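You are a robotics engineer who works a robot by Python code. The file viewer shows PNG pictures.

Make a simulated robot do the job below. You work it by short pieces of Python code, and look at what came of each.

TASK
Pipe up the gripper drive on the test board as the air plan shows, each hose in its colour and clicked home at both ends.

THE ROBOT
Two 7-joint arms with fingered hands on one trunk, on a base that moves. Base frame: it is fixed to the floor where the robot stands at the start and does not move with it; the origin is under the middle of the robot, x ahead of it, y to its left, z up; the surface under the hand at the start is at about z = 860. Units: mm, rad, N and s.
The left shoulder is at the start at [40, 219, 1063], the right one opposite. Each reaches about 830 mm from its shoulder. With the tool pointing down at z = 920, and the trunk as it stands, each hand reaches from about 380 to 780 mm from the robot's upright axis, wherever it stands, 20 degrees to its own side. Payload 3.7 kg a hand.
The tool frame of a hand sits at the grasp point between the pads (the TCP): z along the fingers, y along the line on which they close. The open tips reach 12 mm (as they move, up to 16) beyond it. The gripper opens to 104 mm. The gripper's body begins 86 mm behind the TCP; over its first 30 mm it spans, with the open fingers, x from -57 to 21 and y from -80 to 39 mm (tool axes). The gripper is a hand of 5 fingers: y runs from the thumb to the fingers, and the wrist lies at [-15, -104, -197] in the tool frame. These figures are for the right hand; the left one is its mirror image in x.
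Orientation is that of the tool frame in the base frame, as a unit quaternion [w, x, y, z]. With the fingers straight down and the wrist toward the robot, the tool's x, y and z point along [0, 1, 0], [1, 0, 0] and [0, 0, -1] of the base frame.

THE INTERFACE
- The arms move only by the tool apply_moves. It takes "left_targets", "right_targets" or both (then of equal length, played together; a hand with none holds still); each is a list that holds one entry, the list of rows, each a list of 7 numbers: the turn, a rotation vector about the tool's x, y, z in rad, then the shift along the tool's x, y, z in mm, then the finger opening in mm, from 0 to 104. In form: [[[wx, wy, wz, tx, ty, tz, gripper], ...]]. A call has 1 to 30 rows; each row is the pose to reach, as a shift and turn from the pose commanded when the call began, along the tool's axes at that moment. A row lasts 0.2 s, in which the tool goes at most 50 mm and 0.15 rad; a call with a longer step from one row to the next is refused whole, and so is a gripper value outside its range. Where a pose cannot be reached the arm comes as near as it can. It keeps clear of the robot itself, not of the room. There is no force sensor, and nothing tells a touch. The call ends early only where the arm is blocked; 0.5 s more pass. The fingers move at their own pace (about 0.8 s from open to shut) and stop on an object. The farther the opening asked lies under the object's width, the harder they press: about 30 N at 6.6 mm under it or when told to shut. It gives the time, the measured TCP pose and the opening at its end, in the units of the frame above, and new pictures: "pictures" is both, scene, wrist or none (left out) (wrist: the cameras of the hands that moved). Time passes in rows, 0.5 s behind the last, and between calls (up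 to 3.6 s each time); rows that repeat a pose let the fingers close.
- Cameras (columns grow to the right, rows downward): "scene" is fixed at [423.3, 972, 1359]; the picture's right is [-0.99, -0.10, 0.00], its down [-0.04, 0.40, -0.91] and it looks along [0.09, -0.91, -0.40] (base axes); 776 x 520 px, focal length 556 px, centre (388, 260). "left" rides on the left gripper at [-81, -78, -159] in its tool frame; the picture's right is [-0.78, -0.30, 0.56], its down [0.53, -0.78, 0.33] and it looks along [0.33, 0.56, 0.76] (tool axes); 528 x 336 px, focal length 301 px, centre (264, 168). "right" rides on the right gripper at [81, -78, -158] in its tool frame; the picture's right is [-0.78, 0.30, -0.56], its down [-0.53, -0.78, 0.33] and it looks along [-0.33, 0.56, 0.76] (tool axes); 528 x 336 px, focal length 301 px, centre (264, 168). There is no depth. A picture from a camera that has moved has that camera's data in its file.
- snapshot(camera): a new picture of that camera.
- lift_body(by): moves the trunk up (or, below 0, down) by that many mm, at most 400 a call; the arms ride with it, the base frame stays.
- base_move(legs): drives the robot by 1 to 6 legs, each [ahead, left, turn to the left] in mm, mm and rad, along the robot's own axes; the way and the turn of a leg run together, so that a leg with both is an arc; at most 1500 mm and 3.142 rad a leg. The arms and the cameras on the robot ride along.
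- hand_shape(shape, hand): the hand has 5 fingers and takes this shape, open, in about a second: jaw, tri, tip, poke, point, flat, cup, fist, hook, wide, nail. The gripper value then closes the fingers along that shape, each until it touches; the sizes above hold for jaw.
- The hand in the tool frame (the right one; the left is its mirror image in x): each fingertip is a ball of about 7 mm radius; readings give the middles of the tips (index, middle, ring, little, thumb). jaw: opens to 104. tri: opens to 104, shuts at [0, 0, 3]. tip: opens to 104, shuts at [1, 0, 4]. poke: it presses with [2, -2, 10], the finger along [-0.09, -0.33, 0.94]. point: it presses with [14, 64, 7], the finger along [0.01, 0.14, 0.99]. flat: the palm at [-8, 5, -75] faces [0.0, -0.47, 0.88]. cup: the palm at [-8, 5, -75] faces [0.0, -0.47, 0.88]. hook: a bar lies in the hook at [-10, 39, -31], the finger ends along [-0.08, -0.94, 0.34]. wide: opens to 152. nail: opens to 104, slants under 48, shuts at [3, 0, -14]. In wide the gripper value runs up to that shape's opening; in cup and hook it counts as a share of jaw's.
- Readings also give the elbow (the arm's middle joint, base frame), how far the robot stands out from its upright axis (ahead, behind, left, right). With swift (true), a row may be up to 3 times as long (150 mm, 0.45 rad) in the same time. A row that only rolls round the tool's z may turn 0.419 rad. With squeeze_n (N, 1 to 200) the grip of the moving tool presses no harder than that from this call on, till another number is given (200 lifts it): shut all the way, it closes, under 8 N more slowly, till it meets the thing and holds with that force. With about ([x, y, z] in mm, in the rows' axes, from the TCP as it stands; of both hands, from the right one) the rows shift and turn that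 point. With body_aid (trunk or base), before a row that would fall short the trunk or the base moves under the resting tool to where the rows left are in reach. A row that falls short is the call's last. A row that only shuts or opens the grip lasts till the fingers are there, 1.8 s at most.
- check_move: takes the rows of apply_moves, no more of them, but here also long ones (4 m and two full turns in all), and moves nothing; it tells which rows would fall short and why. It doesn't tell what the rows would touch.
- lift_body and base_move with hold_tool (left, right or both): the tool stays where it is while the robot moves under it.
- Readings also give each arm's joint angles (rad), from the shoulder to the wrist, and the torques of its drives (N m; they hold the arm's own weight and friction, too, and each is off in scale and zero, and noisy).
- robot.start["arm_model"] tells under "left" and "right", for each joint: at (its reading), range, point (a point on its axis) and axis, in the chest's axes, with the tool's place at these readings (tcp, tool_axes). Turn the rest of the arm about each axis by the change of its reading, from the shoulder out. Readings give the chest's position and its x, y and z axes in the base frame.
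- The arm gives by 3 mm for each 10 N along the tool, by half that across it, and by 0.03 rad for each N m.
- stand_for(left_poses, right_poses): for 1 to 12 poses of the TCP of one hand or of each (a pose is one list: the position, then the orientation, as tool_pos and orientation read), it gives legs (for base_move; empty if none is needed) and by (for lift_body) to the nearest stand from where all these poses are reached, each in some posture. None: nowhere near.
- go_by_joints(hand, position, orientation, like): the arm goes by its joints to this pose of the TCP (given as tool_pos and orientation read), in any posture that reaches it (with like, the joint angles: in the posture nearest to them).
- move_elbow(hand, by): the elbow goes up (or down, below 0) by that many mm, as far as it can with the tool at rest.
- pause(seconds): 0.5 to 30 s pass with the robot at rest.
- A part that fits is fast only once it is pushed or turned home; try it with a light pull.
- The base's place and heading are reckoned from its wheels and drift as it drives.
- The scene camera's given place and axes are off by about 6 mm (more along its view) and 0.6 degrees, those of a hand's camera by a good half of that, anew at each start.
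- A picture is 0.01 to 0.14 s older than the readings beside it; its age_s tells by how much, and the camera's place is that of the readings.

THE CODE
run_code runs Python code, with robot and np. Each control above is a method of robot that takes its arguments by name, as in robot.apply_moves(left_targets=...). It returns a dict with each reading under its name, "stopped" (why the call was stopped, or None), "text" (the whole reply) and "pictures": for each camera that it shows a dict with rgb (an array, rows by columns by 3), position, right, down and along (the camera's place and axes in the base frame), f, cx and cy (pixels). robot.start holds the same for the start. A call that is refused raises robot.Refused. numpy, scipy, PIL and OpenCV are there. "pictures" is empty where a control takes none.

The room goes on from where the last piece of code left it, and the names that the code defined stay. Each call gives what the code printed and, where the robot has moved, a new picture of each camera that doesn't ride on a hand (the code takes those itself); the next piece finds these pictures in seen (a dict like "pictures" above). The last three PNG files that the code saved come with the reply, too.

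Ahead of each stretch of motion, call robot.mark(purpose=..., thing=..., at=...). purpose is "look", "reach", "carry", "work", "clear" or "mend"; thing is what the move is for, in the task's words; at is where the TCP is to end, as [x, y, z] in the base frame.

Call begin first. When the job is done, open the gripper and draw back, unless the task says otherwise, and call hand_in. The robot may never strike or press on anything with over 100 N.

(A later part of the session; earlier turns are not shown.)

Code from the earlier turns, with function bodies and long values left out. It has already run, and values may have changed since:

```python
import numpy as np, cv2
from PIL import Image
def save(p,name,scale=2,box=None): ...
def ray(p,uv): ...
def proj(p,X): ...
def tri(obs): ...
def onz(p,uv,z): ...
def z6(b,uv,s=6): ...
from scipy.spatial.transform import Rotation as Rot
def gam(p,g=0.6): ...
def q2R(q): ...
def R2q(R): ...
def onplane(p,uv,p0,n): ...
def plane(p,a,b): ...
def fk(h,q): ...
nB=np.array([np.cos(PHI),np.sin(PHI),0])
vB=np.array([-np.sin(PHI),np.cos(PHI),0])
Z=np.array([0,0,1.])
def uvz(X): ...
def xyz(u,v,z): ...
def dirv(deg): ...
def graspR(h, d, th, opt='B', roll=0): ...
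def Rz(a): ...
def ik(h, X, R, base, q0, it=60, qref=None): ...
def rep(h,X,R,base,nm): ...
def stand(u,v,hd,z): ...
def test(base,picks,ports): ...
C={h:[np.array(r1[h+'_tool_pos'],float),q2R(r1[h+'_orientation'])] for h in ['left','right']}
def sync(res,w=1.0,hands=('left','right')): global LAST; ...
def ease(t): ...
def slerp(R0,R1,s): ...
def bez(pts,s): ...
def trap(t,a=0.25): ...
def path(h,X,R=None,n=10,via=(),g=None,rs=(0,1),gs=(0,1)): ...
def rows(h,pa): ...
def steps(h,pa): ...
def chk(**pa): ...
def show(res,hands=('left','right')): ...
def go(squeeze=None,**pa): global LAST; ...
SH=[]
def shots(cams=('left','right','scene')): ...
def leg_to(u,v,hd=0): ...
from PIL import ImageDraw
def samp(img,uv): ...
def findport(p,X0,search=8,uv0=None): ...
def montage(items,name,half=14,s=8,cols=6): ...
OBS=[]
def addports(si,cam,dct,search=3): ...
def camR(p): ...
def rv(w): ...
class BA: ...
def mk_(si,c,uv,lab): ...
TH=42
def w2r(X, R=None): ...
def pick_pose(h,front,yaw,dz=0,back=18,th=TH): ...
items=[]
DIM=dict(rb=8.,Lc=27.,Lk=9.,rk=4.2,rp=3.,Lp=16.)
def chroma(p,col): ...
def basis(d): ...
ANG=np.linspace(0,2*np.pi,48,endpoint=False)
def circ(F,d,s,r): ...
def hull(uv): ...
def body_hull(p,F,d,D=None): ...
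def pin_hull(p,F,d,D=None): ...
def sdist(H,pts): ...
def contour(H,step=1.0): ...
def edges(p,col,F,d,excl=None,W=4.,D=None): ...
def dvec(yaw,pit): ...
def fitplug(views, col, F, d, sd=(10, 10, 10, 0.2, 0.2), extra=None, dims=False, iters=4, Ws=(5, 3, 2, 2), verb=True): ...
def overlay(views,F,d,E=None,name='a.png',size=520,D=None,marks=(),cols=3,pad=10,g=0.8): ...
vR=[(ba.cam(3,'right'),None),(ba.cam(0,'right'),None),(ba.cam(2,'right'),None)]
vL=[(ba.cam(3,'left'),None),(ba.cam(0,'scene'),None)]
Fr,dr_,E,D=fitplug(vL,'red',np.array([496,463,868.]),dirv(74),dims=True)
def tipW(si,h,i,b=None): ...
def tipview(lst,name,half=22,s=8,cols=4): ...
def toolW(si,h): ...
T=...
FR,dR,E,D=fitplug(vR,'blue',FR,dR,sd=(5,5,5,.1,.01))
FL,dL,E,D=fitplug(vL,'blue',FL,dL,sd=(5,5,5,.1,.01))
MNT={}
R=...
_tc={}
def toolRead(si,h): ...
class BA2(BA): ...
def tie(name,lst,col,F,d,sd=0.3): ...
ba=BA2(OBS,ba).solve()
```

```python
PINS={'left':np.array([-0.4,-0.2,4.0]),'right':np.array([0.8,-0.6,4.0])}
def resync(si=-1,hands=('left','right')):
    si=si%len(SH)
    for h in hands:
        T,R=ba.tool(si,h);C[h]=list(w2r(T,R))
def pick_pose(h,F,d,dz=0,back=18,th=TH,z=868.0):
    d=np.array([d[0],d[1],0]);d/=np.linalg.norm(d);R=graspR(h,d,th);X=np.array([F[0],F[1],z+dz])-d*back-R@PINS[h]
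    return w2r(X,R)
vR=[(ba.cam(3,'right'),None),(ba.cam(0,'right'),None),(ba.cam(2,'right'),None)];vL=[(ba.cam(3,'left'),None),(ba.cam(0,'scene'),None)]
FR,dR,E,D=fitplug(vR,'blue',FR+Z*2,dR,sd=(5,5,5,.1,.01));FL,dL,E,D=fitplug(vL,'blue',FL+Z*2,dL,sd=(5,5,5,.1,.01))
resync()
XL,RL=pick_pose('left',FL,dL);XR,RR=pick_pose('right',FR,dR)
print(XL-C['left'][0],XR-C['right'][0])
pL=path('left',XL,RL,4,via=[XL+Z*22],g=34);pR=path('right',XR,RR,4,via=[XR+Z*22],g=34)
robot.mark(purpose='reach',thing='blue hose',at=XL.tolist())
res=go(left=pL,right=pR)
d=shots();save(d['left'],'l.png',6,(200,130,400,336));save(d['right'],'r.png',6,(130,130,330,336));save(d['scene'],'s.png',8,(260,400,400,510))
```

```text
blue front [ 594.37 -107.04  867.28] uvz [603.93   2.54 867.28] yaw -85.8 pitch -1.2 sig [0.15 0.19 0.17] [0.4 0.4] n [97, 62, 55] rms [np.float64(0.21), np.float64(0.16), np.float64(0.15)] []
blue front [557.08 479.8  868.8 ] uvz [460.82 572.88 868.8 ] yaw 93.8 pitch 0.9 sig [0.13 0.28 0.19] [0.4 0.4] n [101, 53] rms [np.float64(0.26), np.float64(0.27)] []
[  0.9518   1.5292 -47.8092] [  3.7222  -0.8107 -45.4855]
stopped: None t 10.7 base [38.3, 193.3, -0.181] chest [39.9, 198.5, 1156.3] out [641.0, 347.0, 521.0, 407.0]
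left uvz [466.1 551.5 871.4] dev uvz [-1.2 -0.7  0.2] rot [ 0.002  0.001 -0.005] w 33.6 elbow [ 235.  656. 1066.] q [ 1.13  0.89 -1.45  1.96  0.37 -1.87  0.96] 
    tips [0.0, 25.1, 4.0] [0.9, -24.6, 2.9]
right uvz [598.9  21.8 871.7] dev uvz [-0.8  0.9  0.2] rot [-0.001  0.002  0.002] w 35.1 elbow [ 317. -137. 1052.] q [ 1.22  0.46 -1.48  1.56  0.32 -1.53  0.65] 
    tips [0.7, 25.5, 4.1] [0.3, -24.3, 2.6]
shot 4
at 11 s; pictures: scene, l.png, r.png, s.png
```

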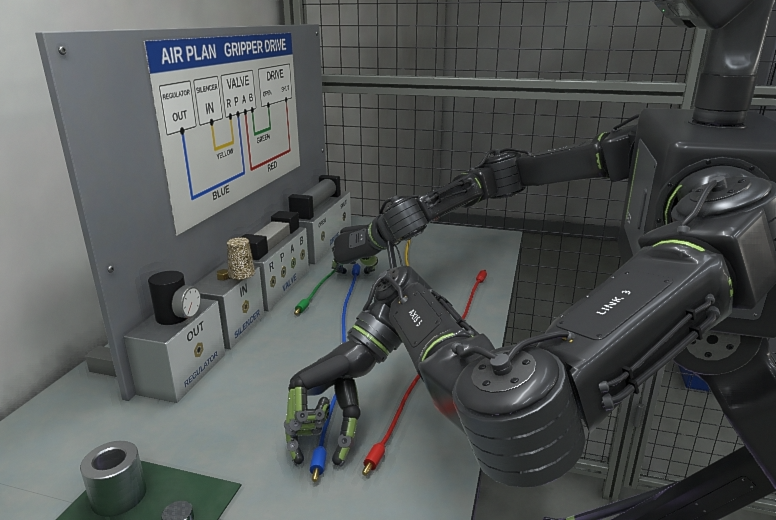

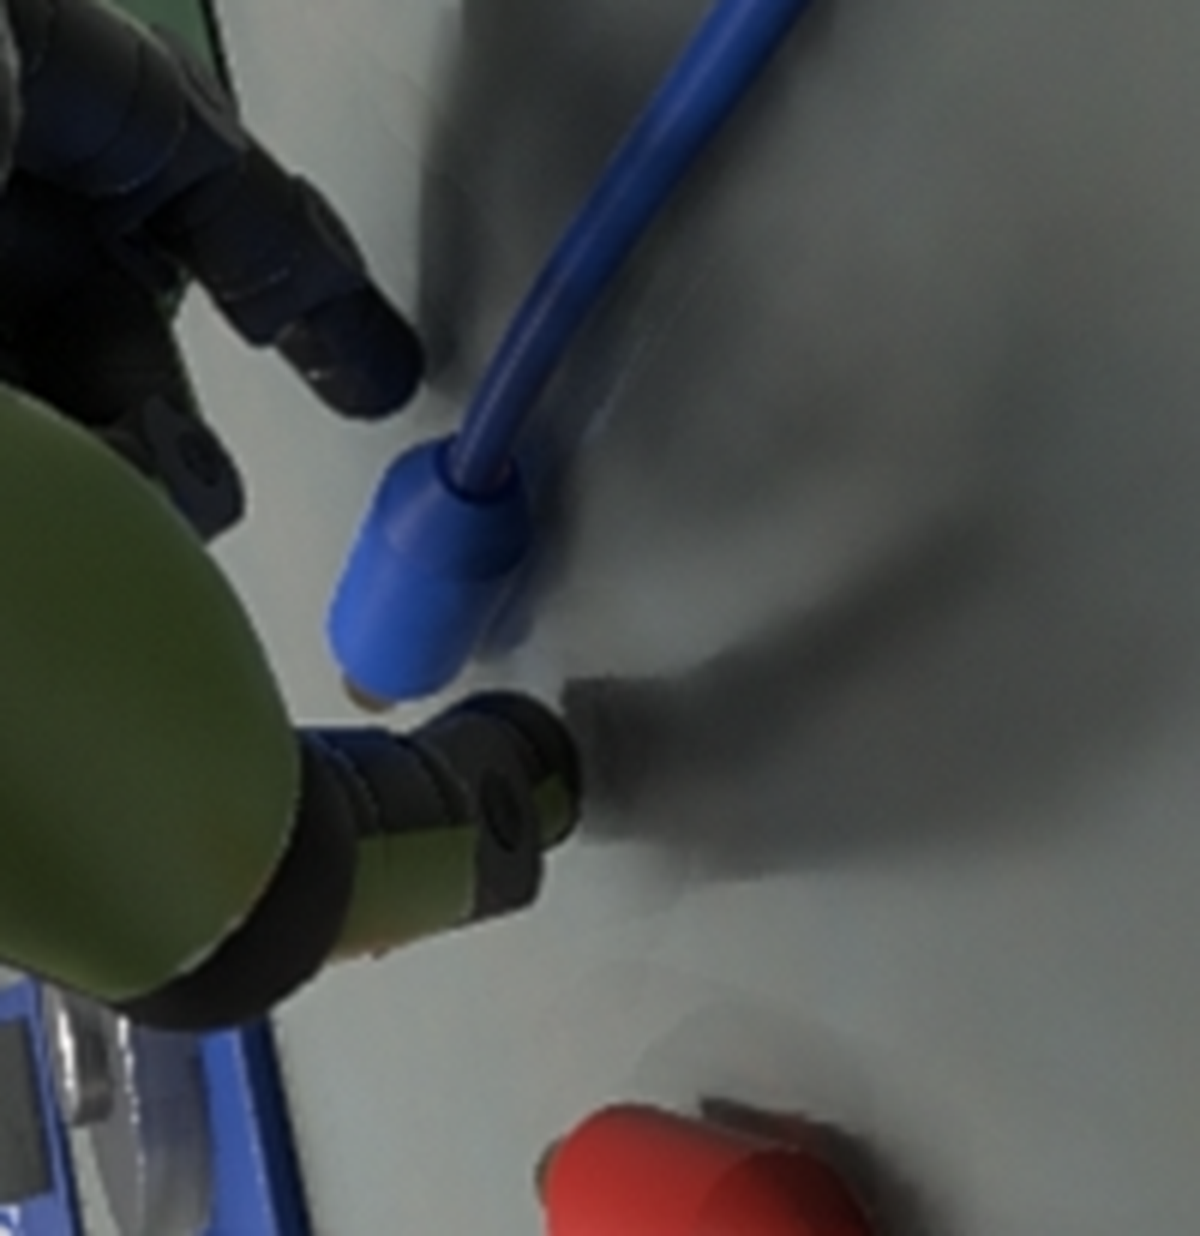

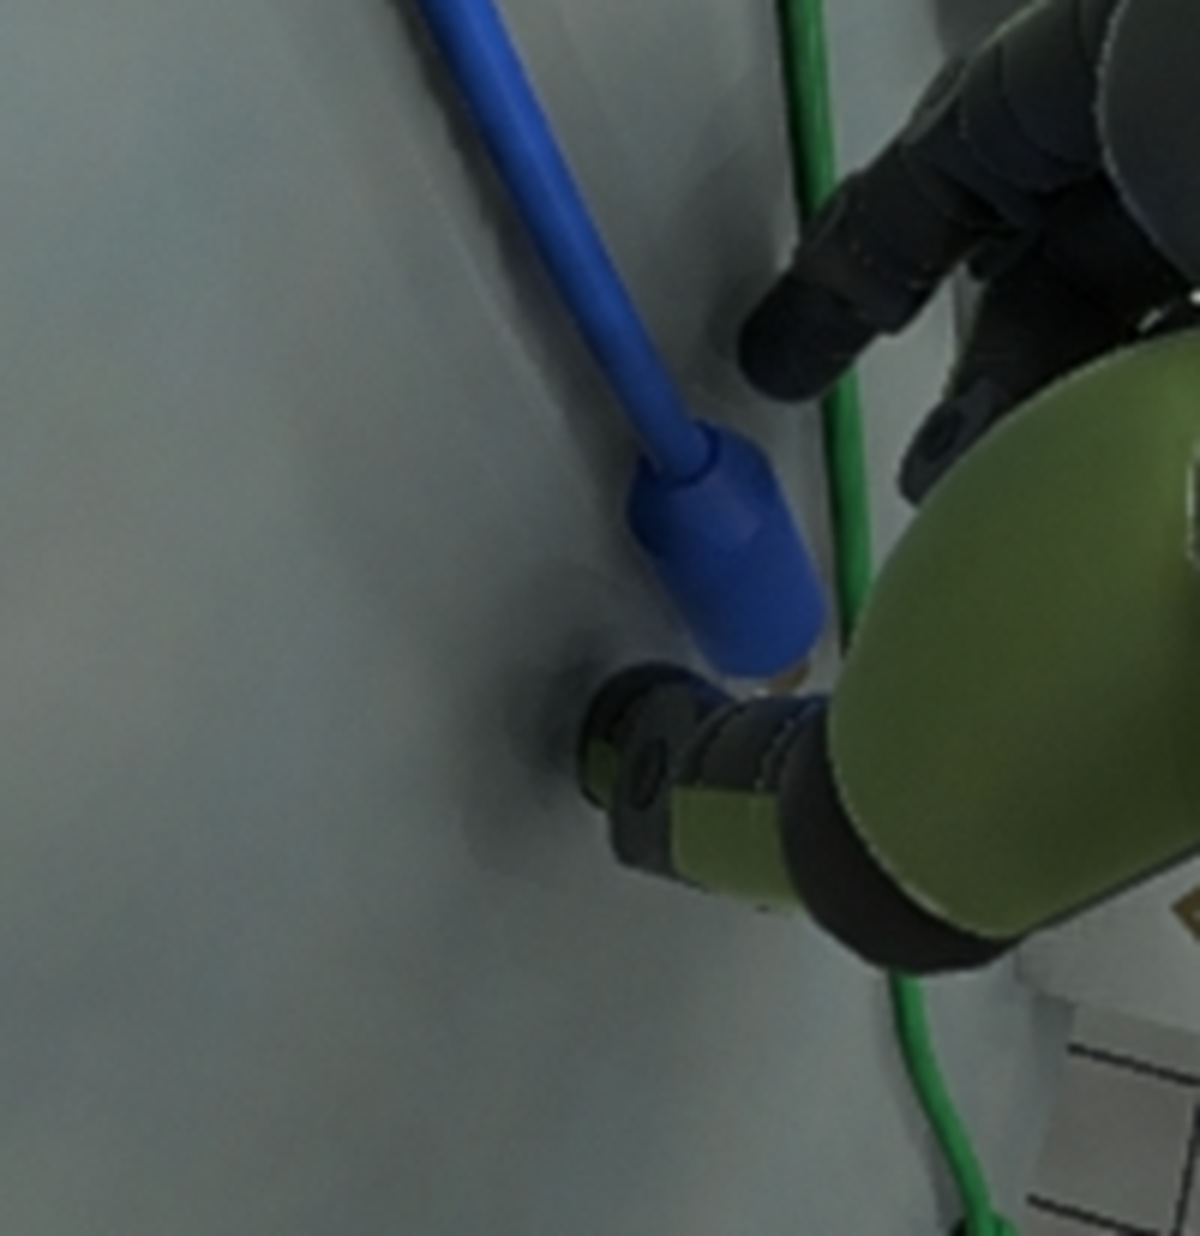

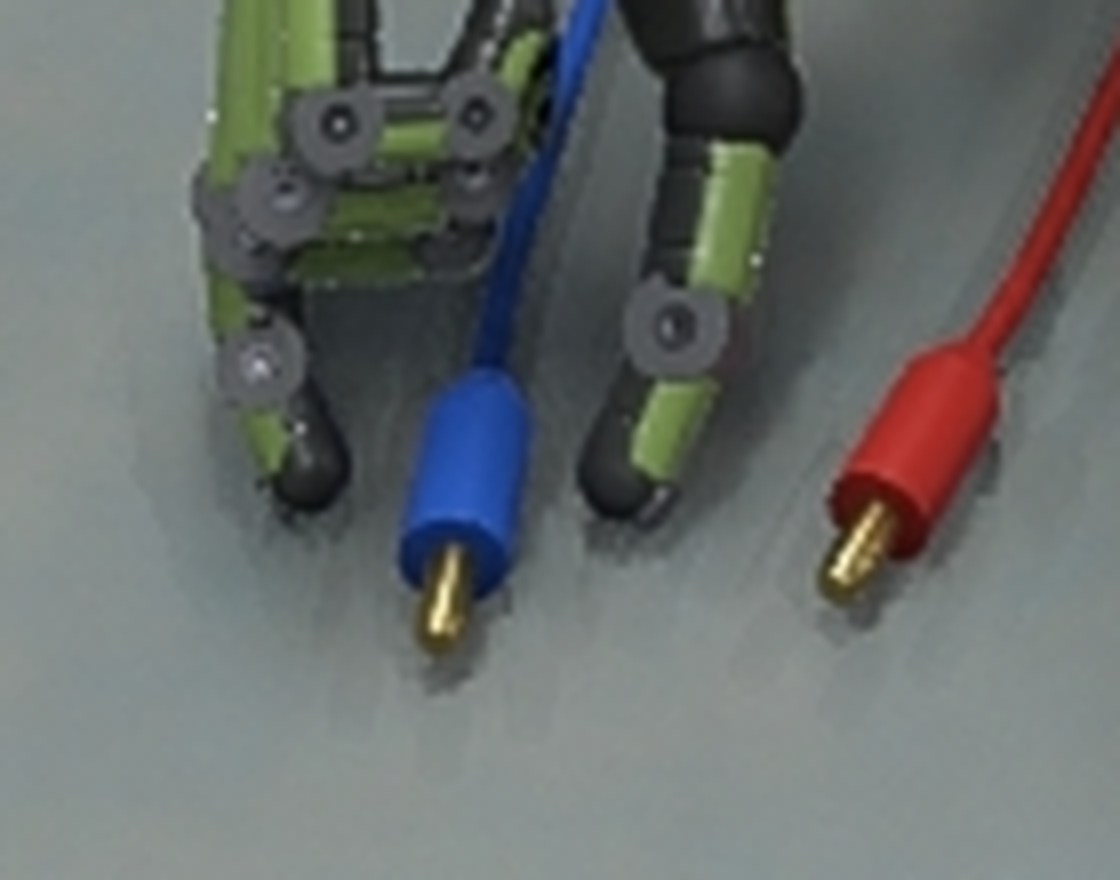

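```python
def rel(si,h,F,d):
    a,b=basis(d);o=[]
    for i in (0,4):
        X=ba.tip(si,h,i)-F;o.append(np.array([X@d,X@a,X@b]).round(1))
    return o
for h,F,d,v in [('left',FL,dL,[(ba.cam(4,'left'),None),(ba.cam(4,'scene'),None)]),('right',FR,dR,[(ba.cam(4,'right'),None),(ba.cam(3,'right'),None),(ba.cam(2,'right'),None)])]:
    F2,d2,E,D=fitplug(v,'blue',F,d,sd=(1.5,1.5,1.5,.02,.01));print(h,'tips rel plug (along,left,up)',rel(4,h,F2,d2))
tipview([(4,'left','left',0),(4,'left','left',4),(4,'right','right',0),(4,'right','right',4),(4,'scene','left',0),(4,'scene','left',4)],'a.png')
```

```text
blue front [556.77 480.87 868.13] uvz [460.31 573.88 868.13] yaw 94.2 pitch 0.5 sig [0.14 0.34 0.15] [0.5 0.5] n [76, 51] rms [np.float64(0.29), np.float64(0.28)] []
left tips rel plug (along,left,up) [array([-19.4, -24.6,  -0.1]), array([-18.9,  24.7,   1.3])]
blue front [ 594.41 -107.74  866.86] uvz [604.09   1.86 866.86] yaw -86.4 pitch -0.2 sig [0.17 0.26 0.15] [0.4 0.4] n [97, 98, 55] rms [np.float64(0.58), np.float64(0.44), np.float64(0.2)] []
right tips rel plug (along,left,up) [array([-20. ,  25.6,   0.1]), array([-20.1, -23.7,   1.5])]
at 11 s; pictures: a.png
```

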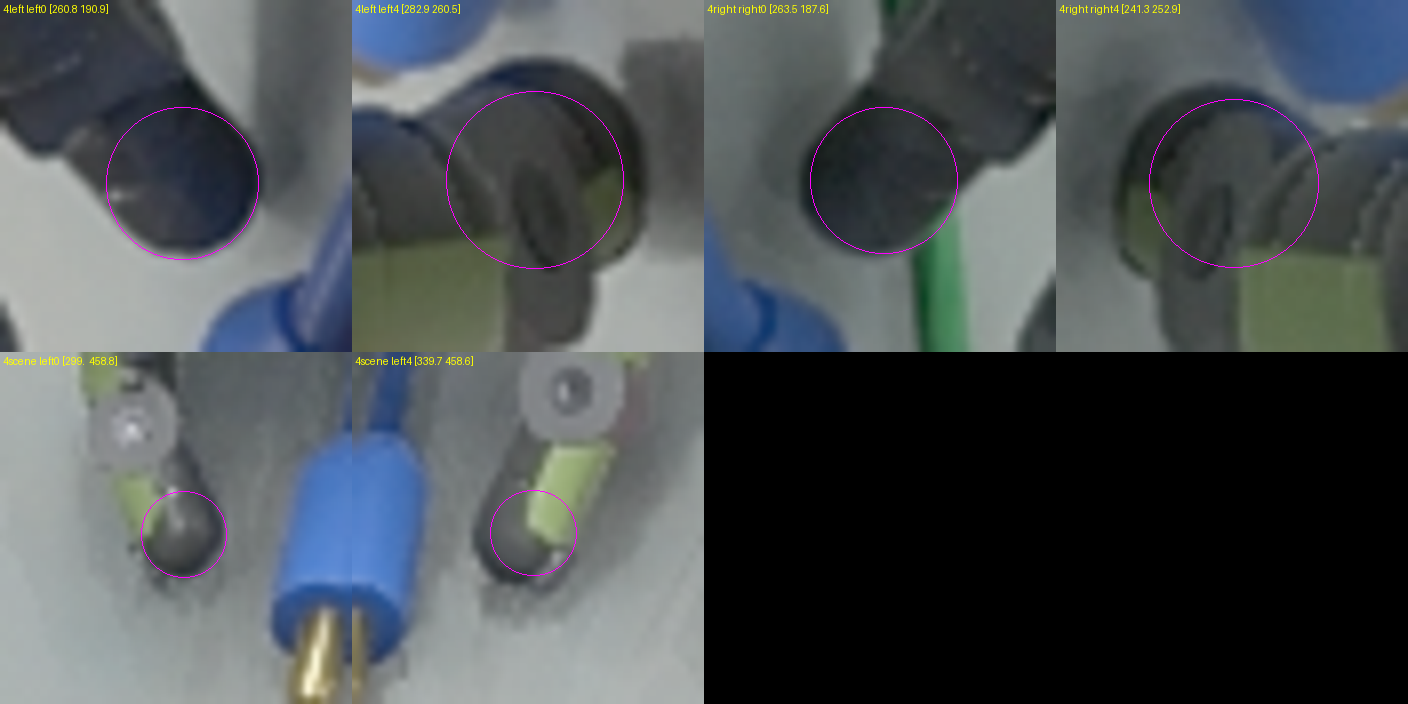

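```python
robot.mark(purpose='reach',thing='blue hose',at=XL.tolist())
def hold(h,X,gs): return [(X.copy(),C[h][1].copy(),g) for g in gs]
XL=C['left'][0]-Z*0.8+dirv(94)*1.0;XR=C['right'][0]-Z*0.9+dirv(-86)*1.5
res=go(left=hold('left',XL,[26,0,0]),right=hold('right',XR,[26,0,0]))
d=shots();save(d['left'],'l.png',6,(200,130,400,336));save(d['right'],'r.png',6,(130,130,330,336));save(d['scene'],'s.png',8,(260,400,400,510))
```

```text
stopped: None t 12.0 base [38.3, 193.3, -0.181] chest [38.2, 197.9, 1156.7] out [634.0, 347.0, 521.0, 408.0]
left uvz [466.5 553.4 871. ] dev uvz [-0.6  0.2  0.6] rot [ 0.    -0.003 -0.005] w 20.4 elbow [ 235.  656. 1066.] q [ 1.13  0.89 -1.45  1.96  0.37 -1.87  0.96] 
    tips [-2.1, 12.2, 1.9] [2.2, -12.3, 0.6]
right uvz [599.9  19.  871.8] dev uvz [-0.1 -0.4  1.2] rot [-0.001  0.002  0.002] w 16.6 elbow [ 318. -142. 1056.] q [ 1.22  0.46 -1.48  1.56  0.32 -1.52  0.65] 
    tips [1.7, 12.5, 3.3] [0.0, -13.1, 2.2]
shot 5
at 12 s; pictures: scene, l.png, r.png, s.png
```

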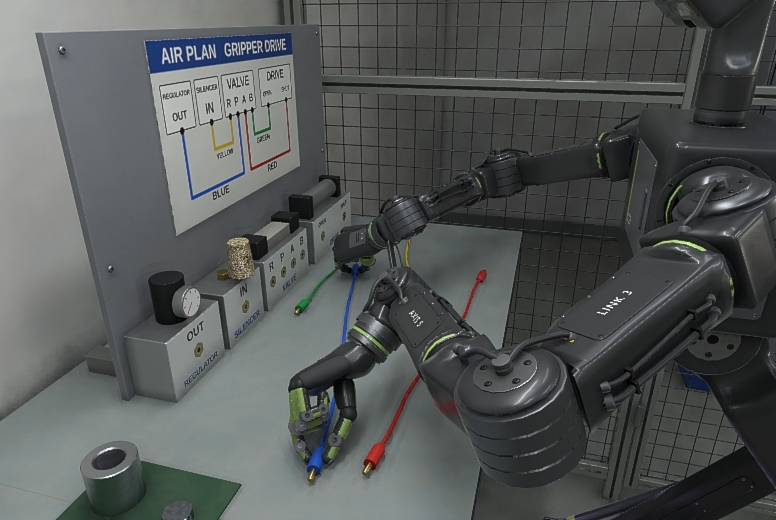

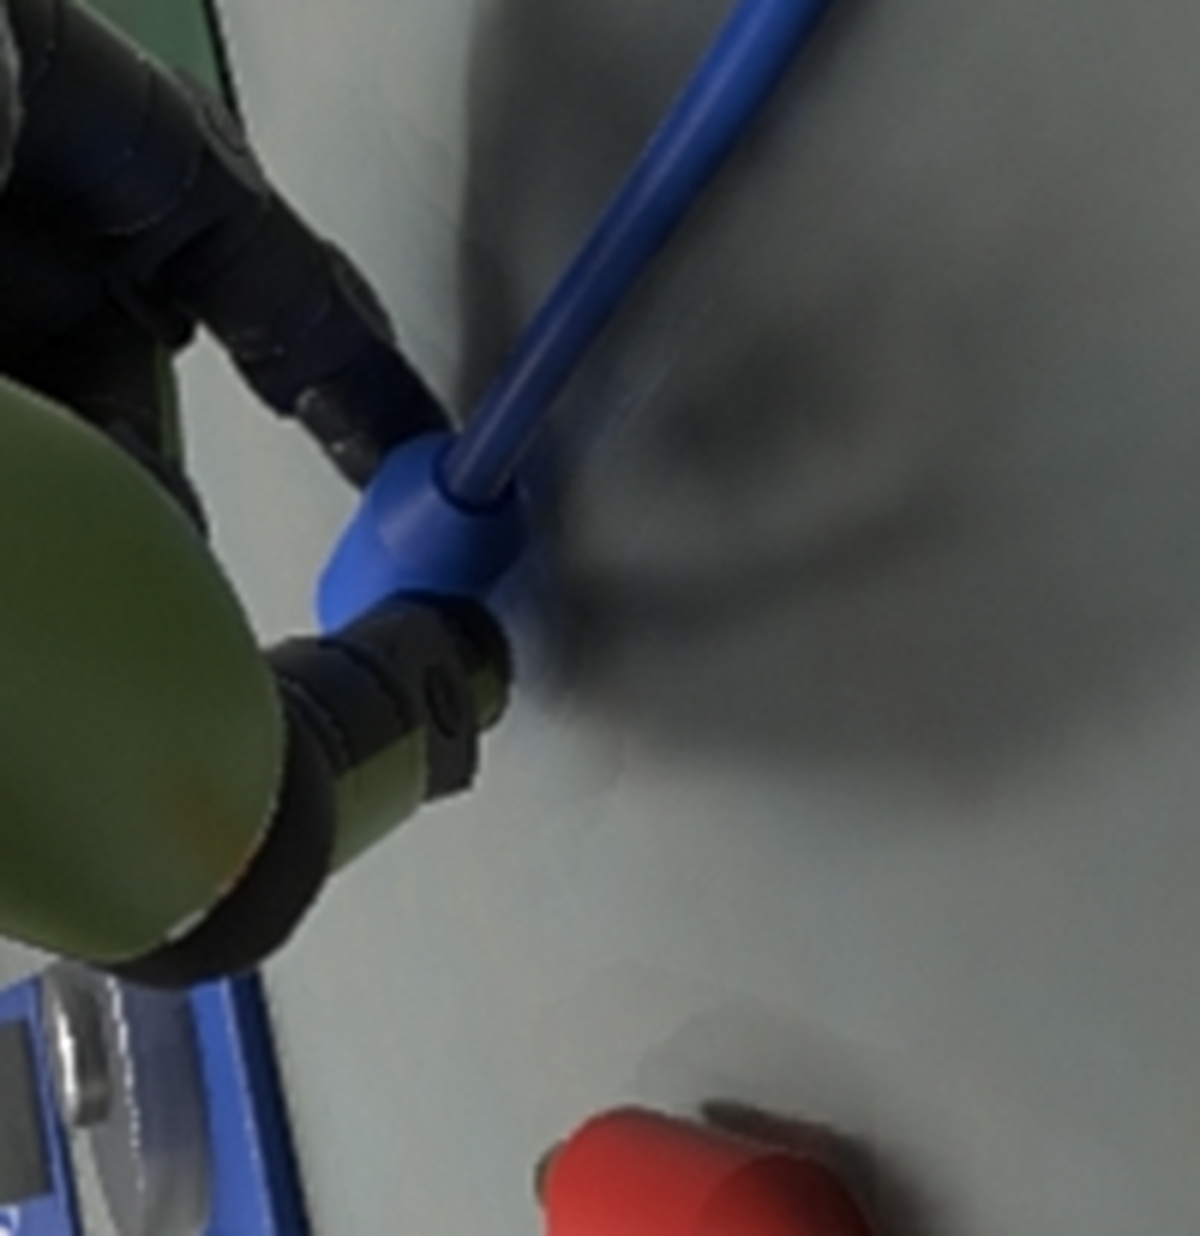

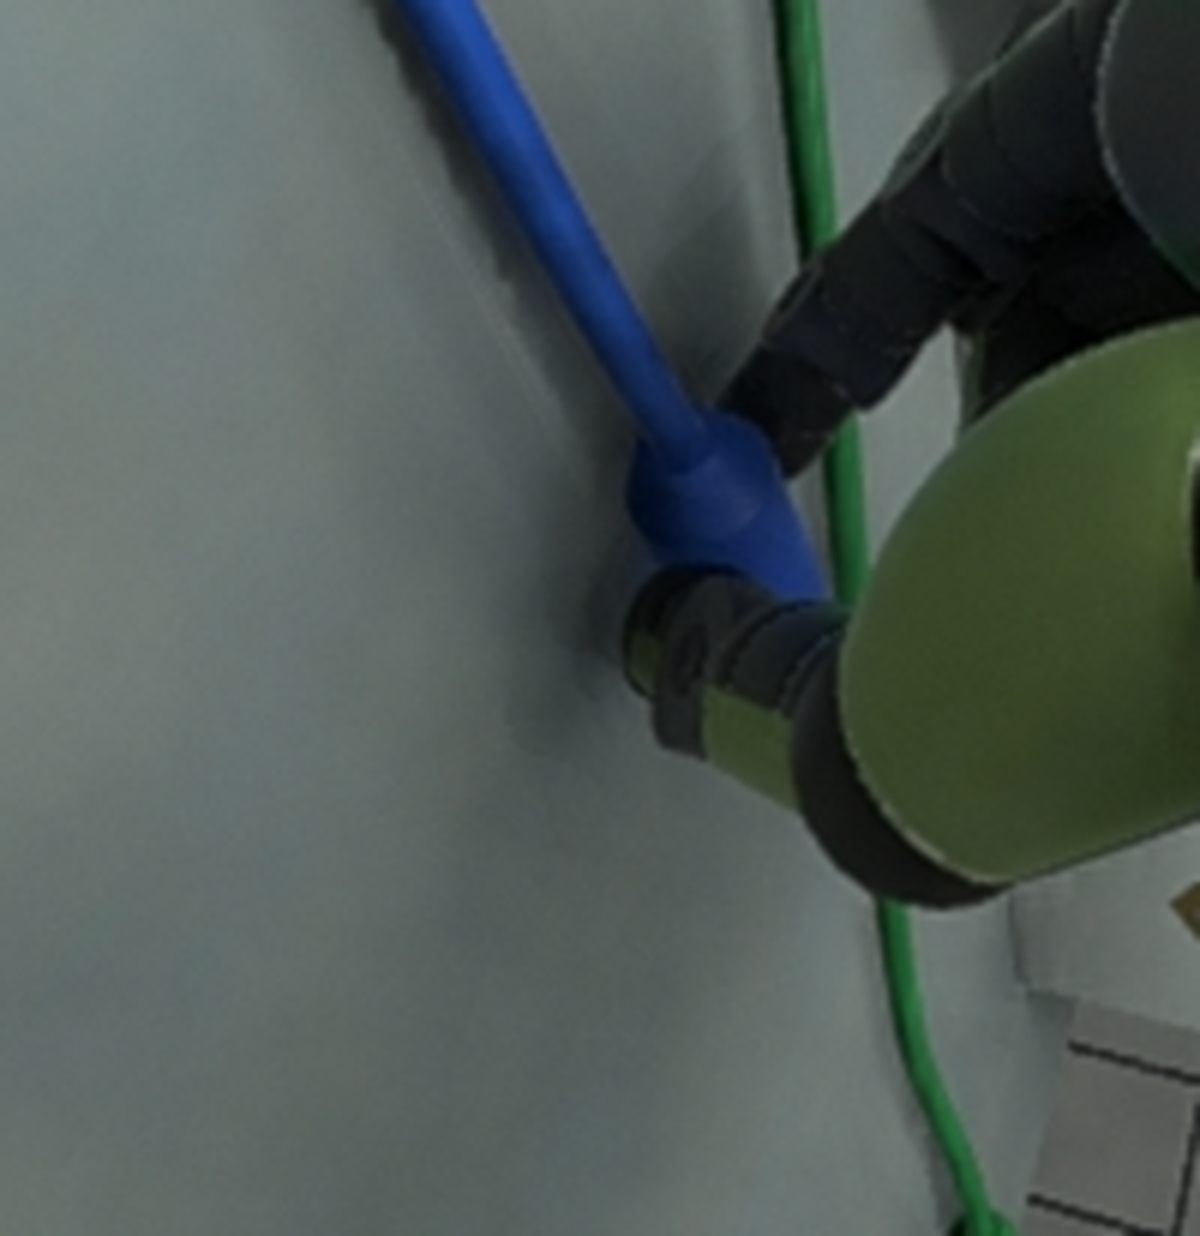

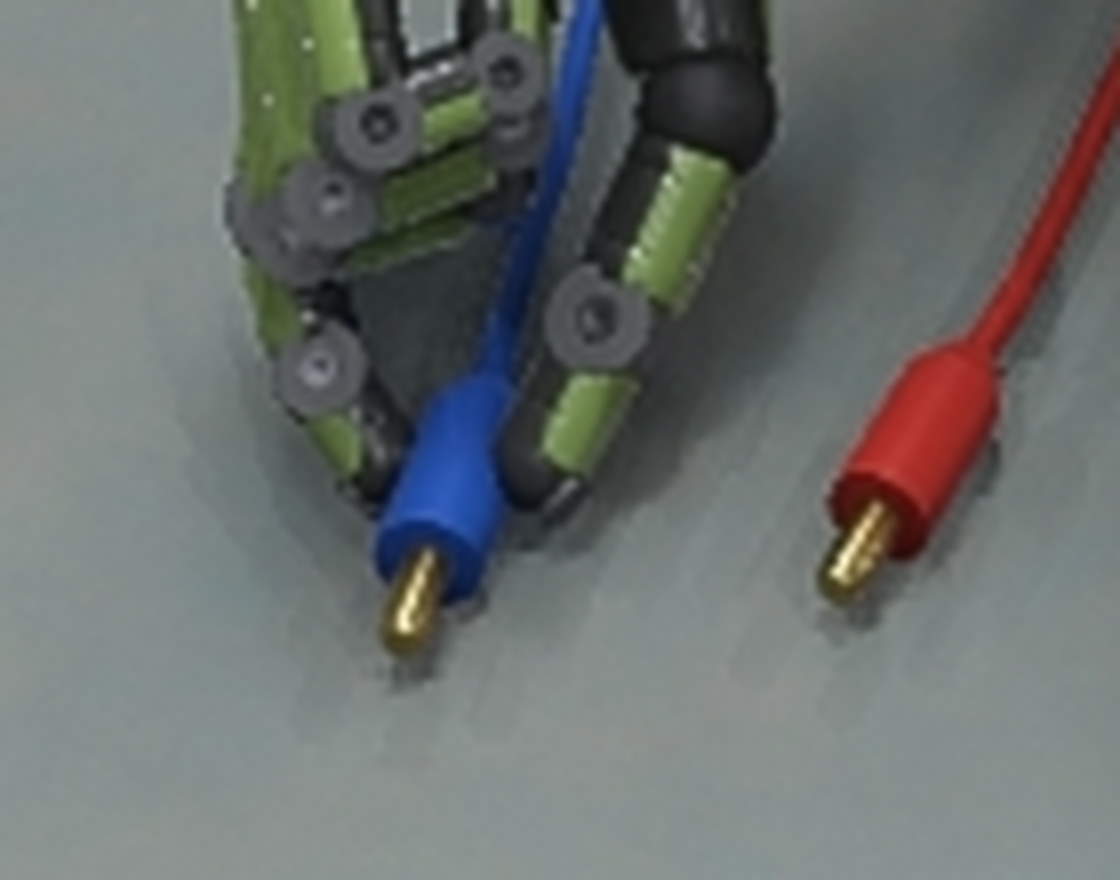

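```python
res=robot.pause(seconds=0.5);LAST=res;show(res)
d=shots()
def exthumb(h,si):
    # mask of the thumb (dark or lime, joined to the lower part of the picture), grown by 2 px
    p=ba.cam(si,h);T,R=ba.tool(si,h);tp=ba.tip(si,h,4);uv=proj(p,tp);r=8.6*p['f']/((tp-p['position'])@p['along'])
    b=proj(p,tp+R@np.array([0,-16,-38.]));rb=10.5*p['f']/((tp+R@np.array([0,-16,-38.])-p['position'])@p['along'])
    a=np.stack([np.cos(ANG),np.sin(ANG)],1);H=hull(np.vstack([uv+r*a,b+rb*a]))
    return lambda pts: sdist(H,pts)<1.5
def extips(c,si,h,which=(0,4)):
    p=ba.cam(si,c);T,R=ba.tool(si,h);Hs=[]
    for i in which:
        tp=ba.tip(si,h,i);b=tp+R@np.array([0,14 if i==0 else -14,-25.]);a=np.stack([np.cos(ANG),np.sin(ANG)],1);k=p['f']/((tp-p['position'])@p['along'])
        Hs.append(hull(np.vstack([proj(p,tp)+(7 if i==0 else 8.3)*k*a,proj(p,b)+9*k*a])))
    return lambda pts: np.min([sdist(H,pts) for H in Hs],0)<1.0
for si in (5,6):
    v=[(ba.cam(si,'left'),exthumb('left',si)),(ba.cam(si,'scene'),extips('scene',si,'left'))]
    F2,d2,E,D=fitplug(v,'blue',FL,dirv(88),sd=(2,2,2,.15,.1));print(rel(si,'left',F2,d2))
    v2=[(ba.cam(si,'right'),exthumb('right',si))]
    F3,d3,E3,D=fitplug(v2,'blue',FR,dR,sd=(1,1,1,.15,.1));print(rel(si,'right',F3,d3))
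overlay(v,F2,d2,E,'a.png');overlay(v2,F3,d3,E3,'b.png')
```

```text
stopped: None t 12.6 base [38.3, 193.3, -0.181] chest [38.2, 197.8, 1156.7] out [633.0, 347.0, 521.0, 408.0]
left uvz [466.6 552.9 870.7] dev uvz [-0.5 -0.2  0.3] rot [ 0.001  0.    -0.005] w 17.6 elbow [ 235.  656. 1066.] q [ 1.13  0.89 -1.45  1.96  0.37 -1.87  0.96] 
    tips [-0.3, 12.3, 1.3] [2.2, -12.3, 0.6]
right uvz [599.7  19.3 871.8] dev uvz [-0.3 -0.1  1.2] rot [-0.001  0.002  0.002] w 13.9 elbow [ 318. -142. 1056.] q [ 1.22  0.46 -1.48  1.56  0.32 -1.52  0.65] 
    tips [0.9, 12.2, 1.9] [-2.2, -12.2, 1.8]
shot 6
blue front [560.84 480.24 867.05] uvz [464.43 574.   867.05] yaw 86.0 pitch -1.6 sig [0.31 0.54 0.28] [1.  1.1] n [35, 26] rms [np.float64(0.14), np.float64(0.38)] []
[array([-18.8, -11.1,  -1. ]), array([-19.7,  13.1,   2.7])]
blue front [ 595.15 -106.29  868.42] uvz [604.56   3.42 868.42] yaw -84.6 pitch -0.5 sig [0.76 0.88 0.58] [2.  1.7] n [48] rms [np.float64(0.21)] []
[array([-16.7,  12.8,  -0.6]), array([-16.7, -12.3,   1.4])]
blue front [560.65 480.21 866.86] uvz [464.25 573.93 866.86] yaw 86.2 pitch -1.6 sig [0.29 0.55 0.28] [1.1 1.1] n [34, 27] rms [np.float64(0.12), np.float64(0.33)] []
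[array([-18.3, -11.1,   0.7]), array([-20. ,  13.1,   2.8])]
blue front [ 596.26 -106.42  869.36] uvz [605.67   3.49 869.36] yaw -79.6 pitch 1.1 sig [0.66 0.87 0.56] [1.6 1.5] n [44] rms [np.float64(0.18)] []
[array([-16.6,  12.9,   0.5]), array([-16.9, -11.2,   2.7])]
at 13 s; pictures: scene, a.png, b.png
```

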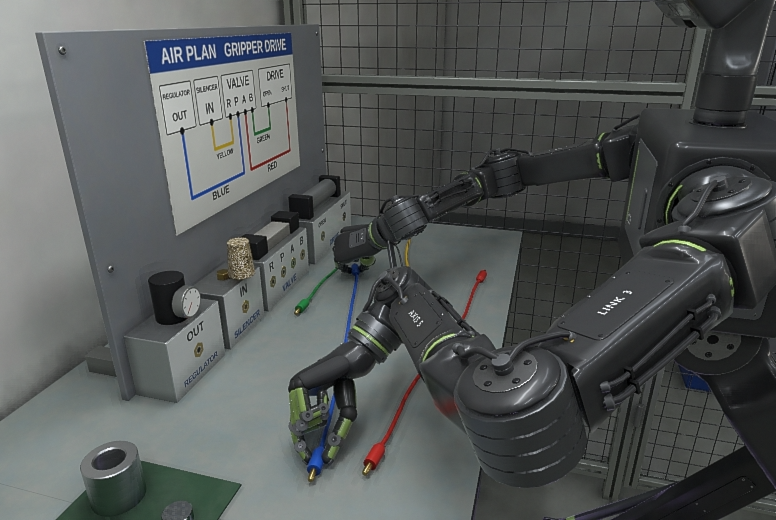

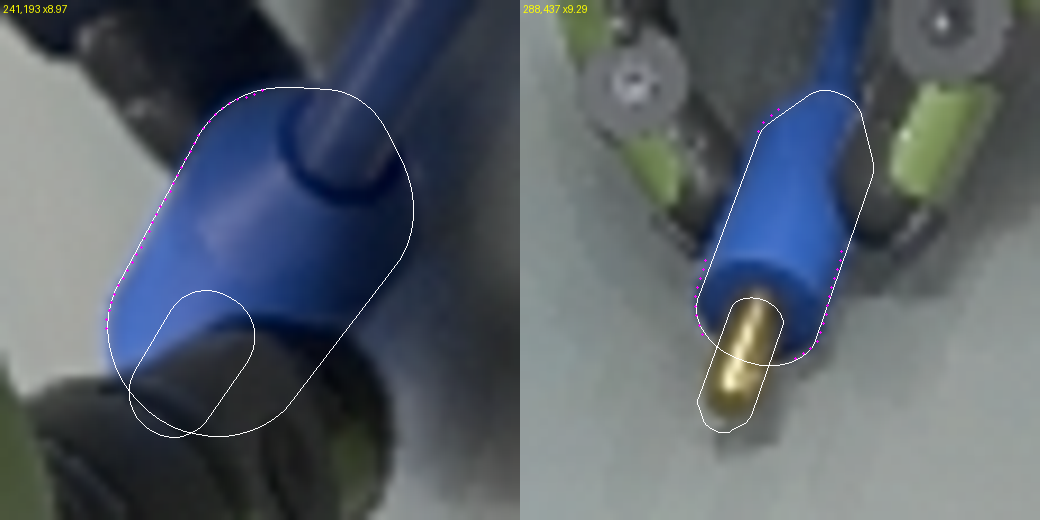

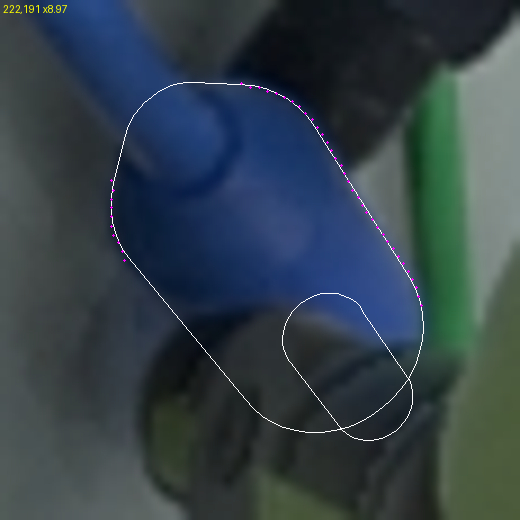

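```python
INH={}
def setinh(si,h,F,d):
    T,R=ba.tool(si,h);INH[h]=(R.T@(F-T),R.T@d);print(h,'in hand',INH[h][0].round(2),INH[h][1].round(3))
setinh(6,'left',F2,d2);setinh(6,'right',F3,d3)
def nW(): return Rz(ba.g('board')[1])@nB
def align(a,b):
    ax=np.cross(a,b);s=np.linalg.norm(ax);return rv(ax/s*np.arctan2(s,a@b)) if s>1e-9 else np.eye(3)
def plug_pose(h,port,gap,off=(0,0),roll=0,R=None):
    # tool pose (world) that puts the pin tip gap mm before the port
    n=nW();f,dd=INH[h]
    if R is None: R=graspR(h,n,TH,roll=roll);R=align(R@dd,n)@R
    tip=ba.pt(port)-n*gap+vB*off[0]+Z*off[1]
    return tip-R@(f+dd*DIM['Lp']),R
resync()
XL,RL=w2r(*plug_pose('left','OUT',22));XR,RR=w2r(*plug_pose('right','P',22))
print(uvz(XL),uvz(XR))
pL=path('left',XL,RL,20,via=[C['left'][0]+Z*90,XL-nB*70+Z*15],rs=(.06,.98));pR=path('right',XR,RR,20,via=[C['right'][0]+Z*90,XR-nB*70+Z*15],rs=(.06,.98))
print([uvz(p[0]).round(0).tolist() for p in pL][::2]);print([uvz(p[0]).round(0).tolist() for p in pR][::2])
chk(left=pL,right=pR)
```

```text
left in hand [12.73  3.4  15.58] [0.719 0.126 0.684]
right in hand [-11.53   0.97  14.38] [-0.752  0.106  0.651]
[645.9778 434.3935 911.5396] [646.6922 147.4892 912.3483]
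[[467.0, 553.0, 872.0], [468.0, 552.0, 885.0], [475.0, 544.0, 905.0], [492.0, 527.0, 921.0], [516.0, 505.0, 929.0], [545.0, 482.0, 930.0], [576.0, 460.0, 926.0], [608.0, 443.0, 920.0], [633.0, 436.0, 914.0], [645.0, 434.0, 912.0]]
[[600.0, 20.0, 874.0], [600.0, 21.0, 887.0], [599.0, 29.0, 908.0], [597.0, 47.0, 924.0], [597.0, 71.0, 931.0], [599.0, 96.0, 931.0], [606.0, 120.0, 927.0], [619.0, 138.0, 921.0], [635.0, 146.0, 915.0], [645.0, 147.0, 913.0]]
left max step (np.float64(19.3), 0.123)
right max step (np.float64(12.8), 0.087)
every row is in reach
left fingertips at the last pose, as now bent (base frame): [[714.0, 299.0, 910.0], [680.0, 315.0, 960.0], [688.0, 317.0, 976.0], [693.0, 317.0, 988.0], [717.0, 323.0, 912.0]]
right fingertips at the last pose, as now bent (base frame): [[667.0, 39.0, 907.0], [630.0, 34.0, 960.0], [638.0, 30.0, 976.0], [643.0, 27.0, 987.0], [661.0, 15.0, 910.0]]
at 13 s; pictures: scene
```

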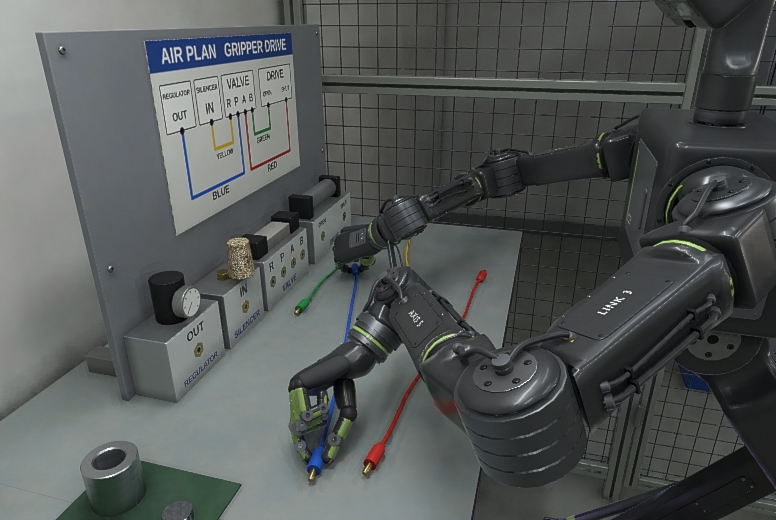

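```python
pL=path('left',XL,RL,19,via=[C['left'][0]+Z*90-vB*25,XL-nB*70+Z*15],rs=(.06,.98));pR=path('right',XR,RR,19,via=[C['right'][0]+Z*90+vB*25,XR-nB*70+Z*15],rs=(.06,.98))
print(steps('left',pL))
robot.mark(purpose='carry',thing='blue hose',at=XL.tolist())
res=go(left=pL,right=pR)
d=shots();save(d['left'],'l.png',2.5);save(d['right'],'r.png',2.5)
```

```text
(np.float64(19.3), 0.129)
stopped: None t 16.8 base [38.3, 193.3, -0.181] chest [41.0, 198.2, 1157.4] out [663.0, 346.0, 521.0, 430.0]
left uvz [646.2 434.2 911.3] dev uvz [ 0.2 -0.2 -0.2] rot [0.    0.002 0.   ] w 15.8 elbow [ 251.  657. 1127.] q [ 1.43  0.9  -1.65  1.44  1.8  -0.44 -1.36] 
    tips [-0.3, 12.3, 1.3] [-0.8, -11.2, 0.8]
right uvz [644.9 148.  910.3] dev uvz [-1.7  0.5 -2. ] rot [ 0.003 -0.004 -0.001] w 12.5 elbow [ 323. -160. 1115.] q [ 1.42  0.53 -1.61  1.43  1.19 -0.53 -0.63] 
    tips [2.2, 11.9, 3.2] [-3.0, -11.9, 2.8]
shot 7
at 17 s; pictures: scene, l.png, r.png
```

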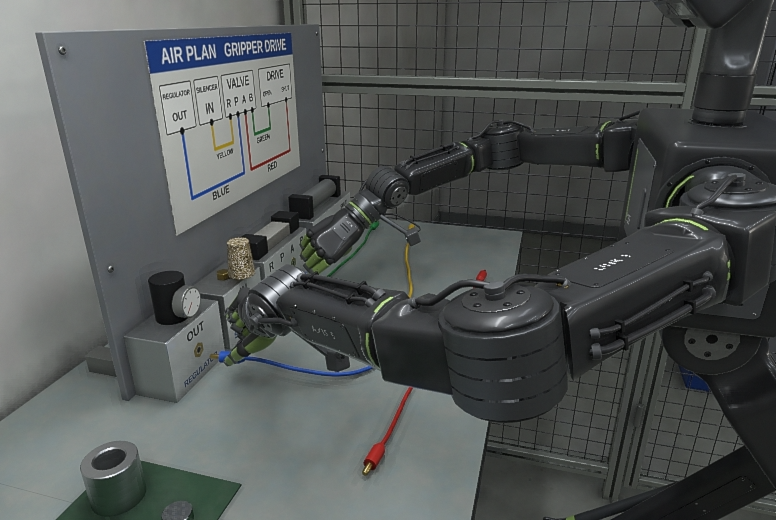

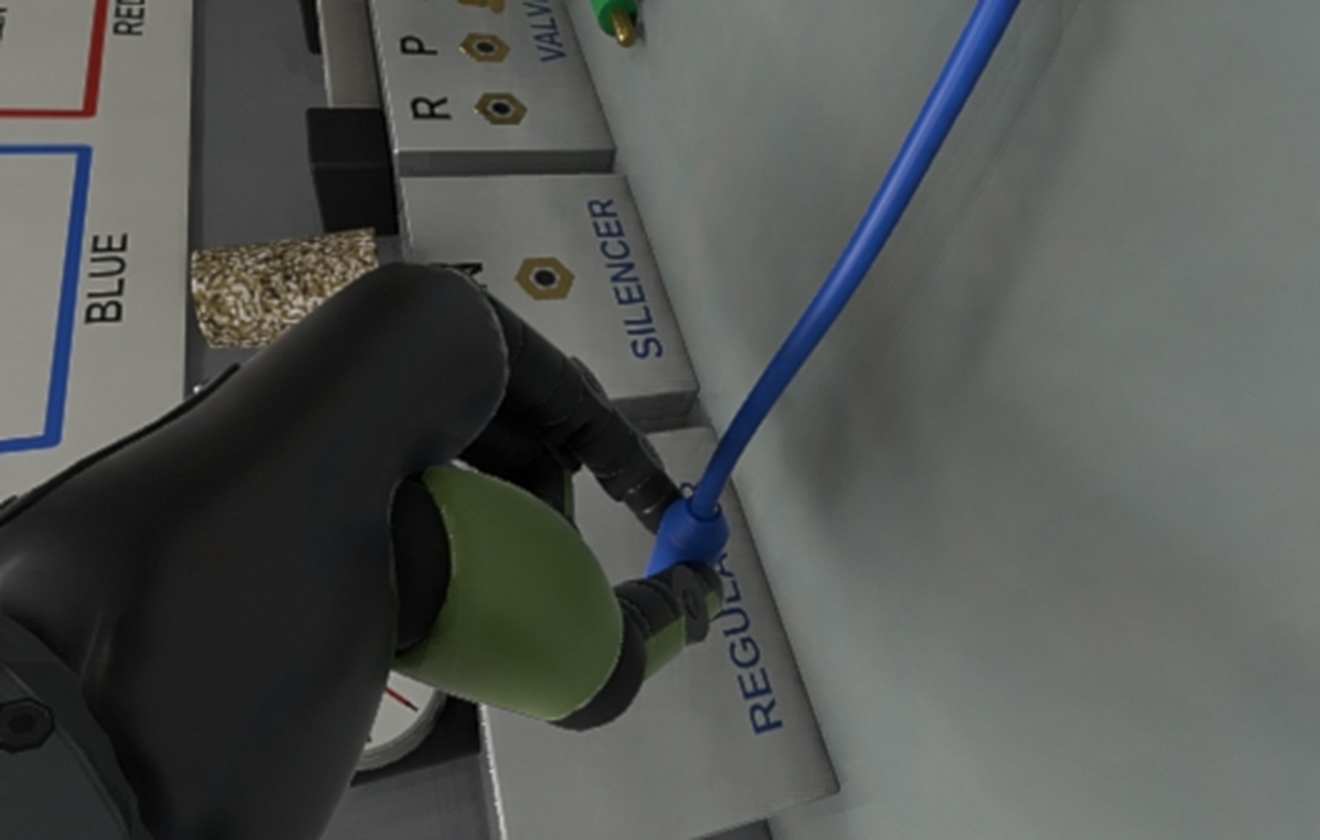

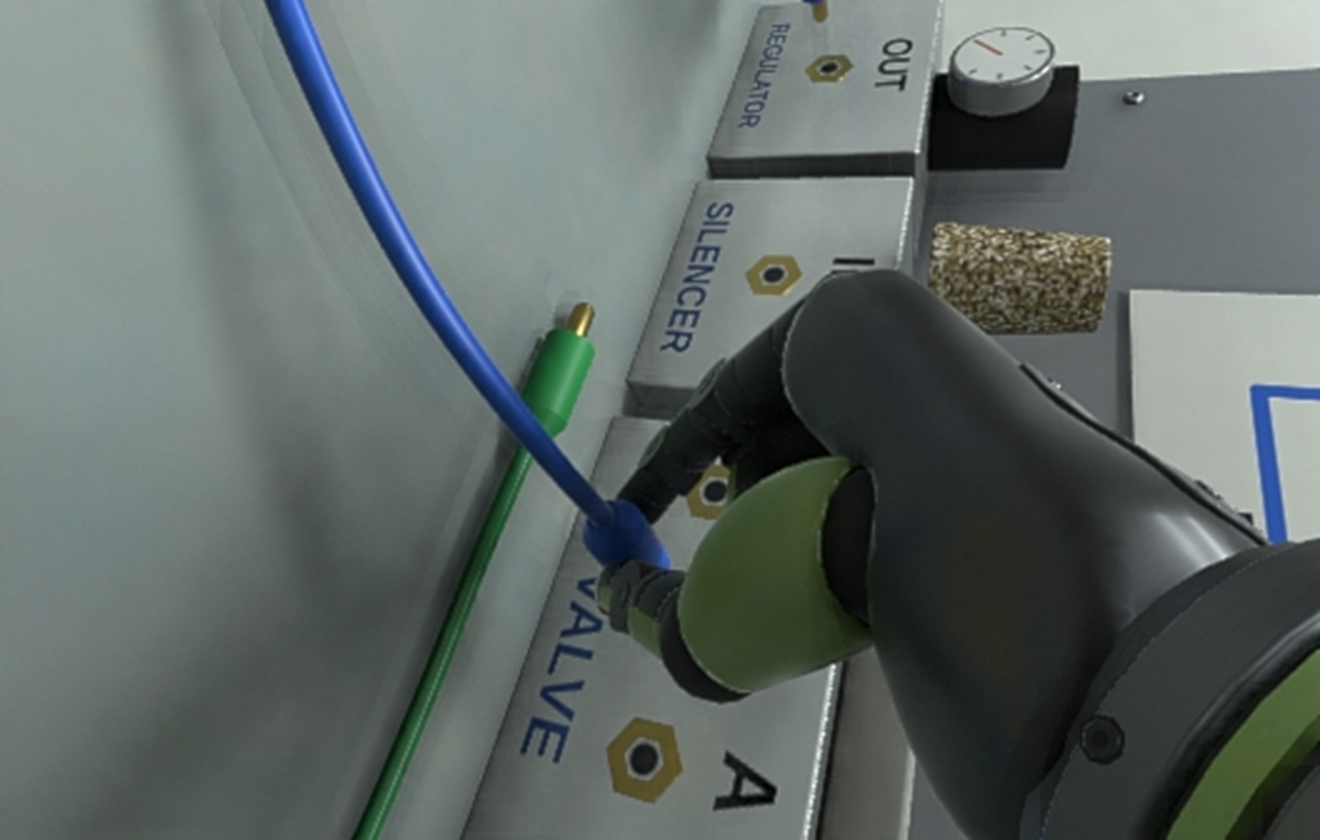

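```python
def autoports(si,lst,search=4):
    global items
    for c,ks in lst.items():
        p=ba.cam(si,c)
        for k in ks:
            u=findport(p,ba.pt(k),search);OBS.append((si,c,k,u));items.append((p,u,f'{si}{c}{k} {np.round(u-proj(p,ba.pt(k)),1)}'))
items=[];autoports(7,{'left':['IN','R','P'],'right':['OUT','IN','A']})
montage(items,'a.png',half=20,s=6)
ba=BA2(OBS,ba).solve()
im=Image.new('RGB',(1500,1000))
for j,(c,box) in enumerate([('left',(170,0,220,33)),('right',(305,0,355,33)),('scene',(190,335,250,375))]):
    im.paste(Image.fromarray(gam(SH[7][c],.8)).crop(box).resize((750,500),Image.BICUBIC),(750*(j%2),500*(j//2)))
im.save('b.png')
```

```text
rms 0.4 big []
left [-0.9097  0.9983  3.0548 -0.0023  0.0014 -0.0035] +- [0.7556 0.6808 0.9231 0.0022 0.0016 0.0013]
leftk [0.0005 0.    ] +- [0.0018 0.003 ]
right [ 4.1017  2.2647 -5.1219 -0.0006 -0.0028 -0.0002] +- [0.7575 0.579  0.7697 0.002  0.0016 0.0013]
rightk [-0.0013  0.    ] +- [0.0018 0.003 ]
scene [-1.5993  0.5469 -2.4896  0.006   0.0059  0.0062] +- [1.4693 1.1164 1.5054 0.0009 0.0015 0.0019]
('st', 1) [-0.2344  0.6349  0.002 ] +- [0.5738 0.6518 0.0014]
board [702.1753  -0.0034 909.2488] +- [0.629  0.0018 0.696 ]
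v [ 434.6125  294.9779  192.7408  147.7771  102.9045   58.0315  -54.3456 -194.1995] +- [0.6829 0.6007 0.5883 0.5854 0.5869 0.5841 0.626  0.7891]
bLmid [558.1371 466.0119 868.1917] +- [0.8282 0.9961 0.7885]
bRmid [592.8583 -92.9439 867.6616] +- [0.7015 0.6624 0.8002]
bRtip [ 594.8963 -119.8165  866.4672] +- [1.1174 0.8157 3.6075]
dotOPEN [ 761.3049 -118.1287 1204.847 ] +- [0.9979 0.654  0.8187]
dotSHUT [ 745.8361 -196.3465 1205.2919] +- [1.1355 0.7711 0.8614]
gLtip [675.0888 103.3668 868.13  ] +- [0.7102 0.6297 0.9335]
plan [ 823.0121  208.4974 1053.7325] +- [0.8496 0.7242 0.8452]
rLmid [491.0309 451.6701 868.5829] +- [0.819  1.05   0.8192]
screw [ 849.8129  345.6925 1058.7443] +- [0.8916 0.8085 0.8167]
tipoff [ 0.5467 -0.152   0.5861] +- [0.4146 0.2091 0.6923]
at 17 s; pictures: a.png, b.png
```

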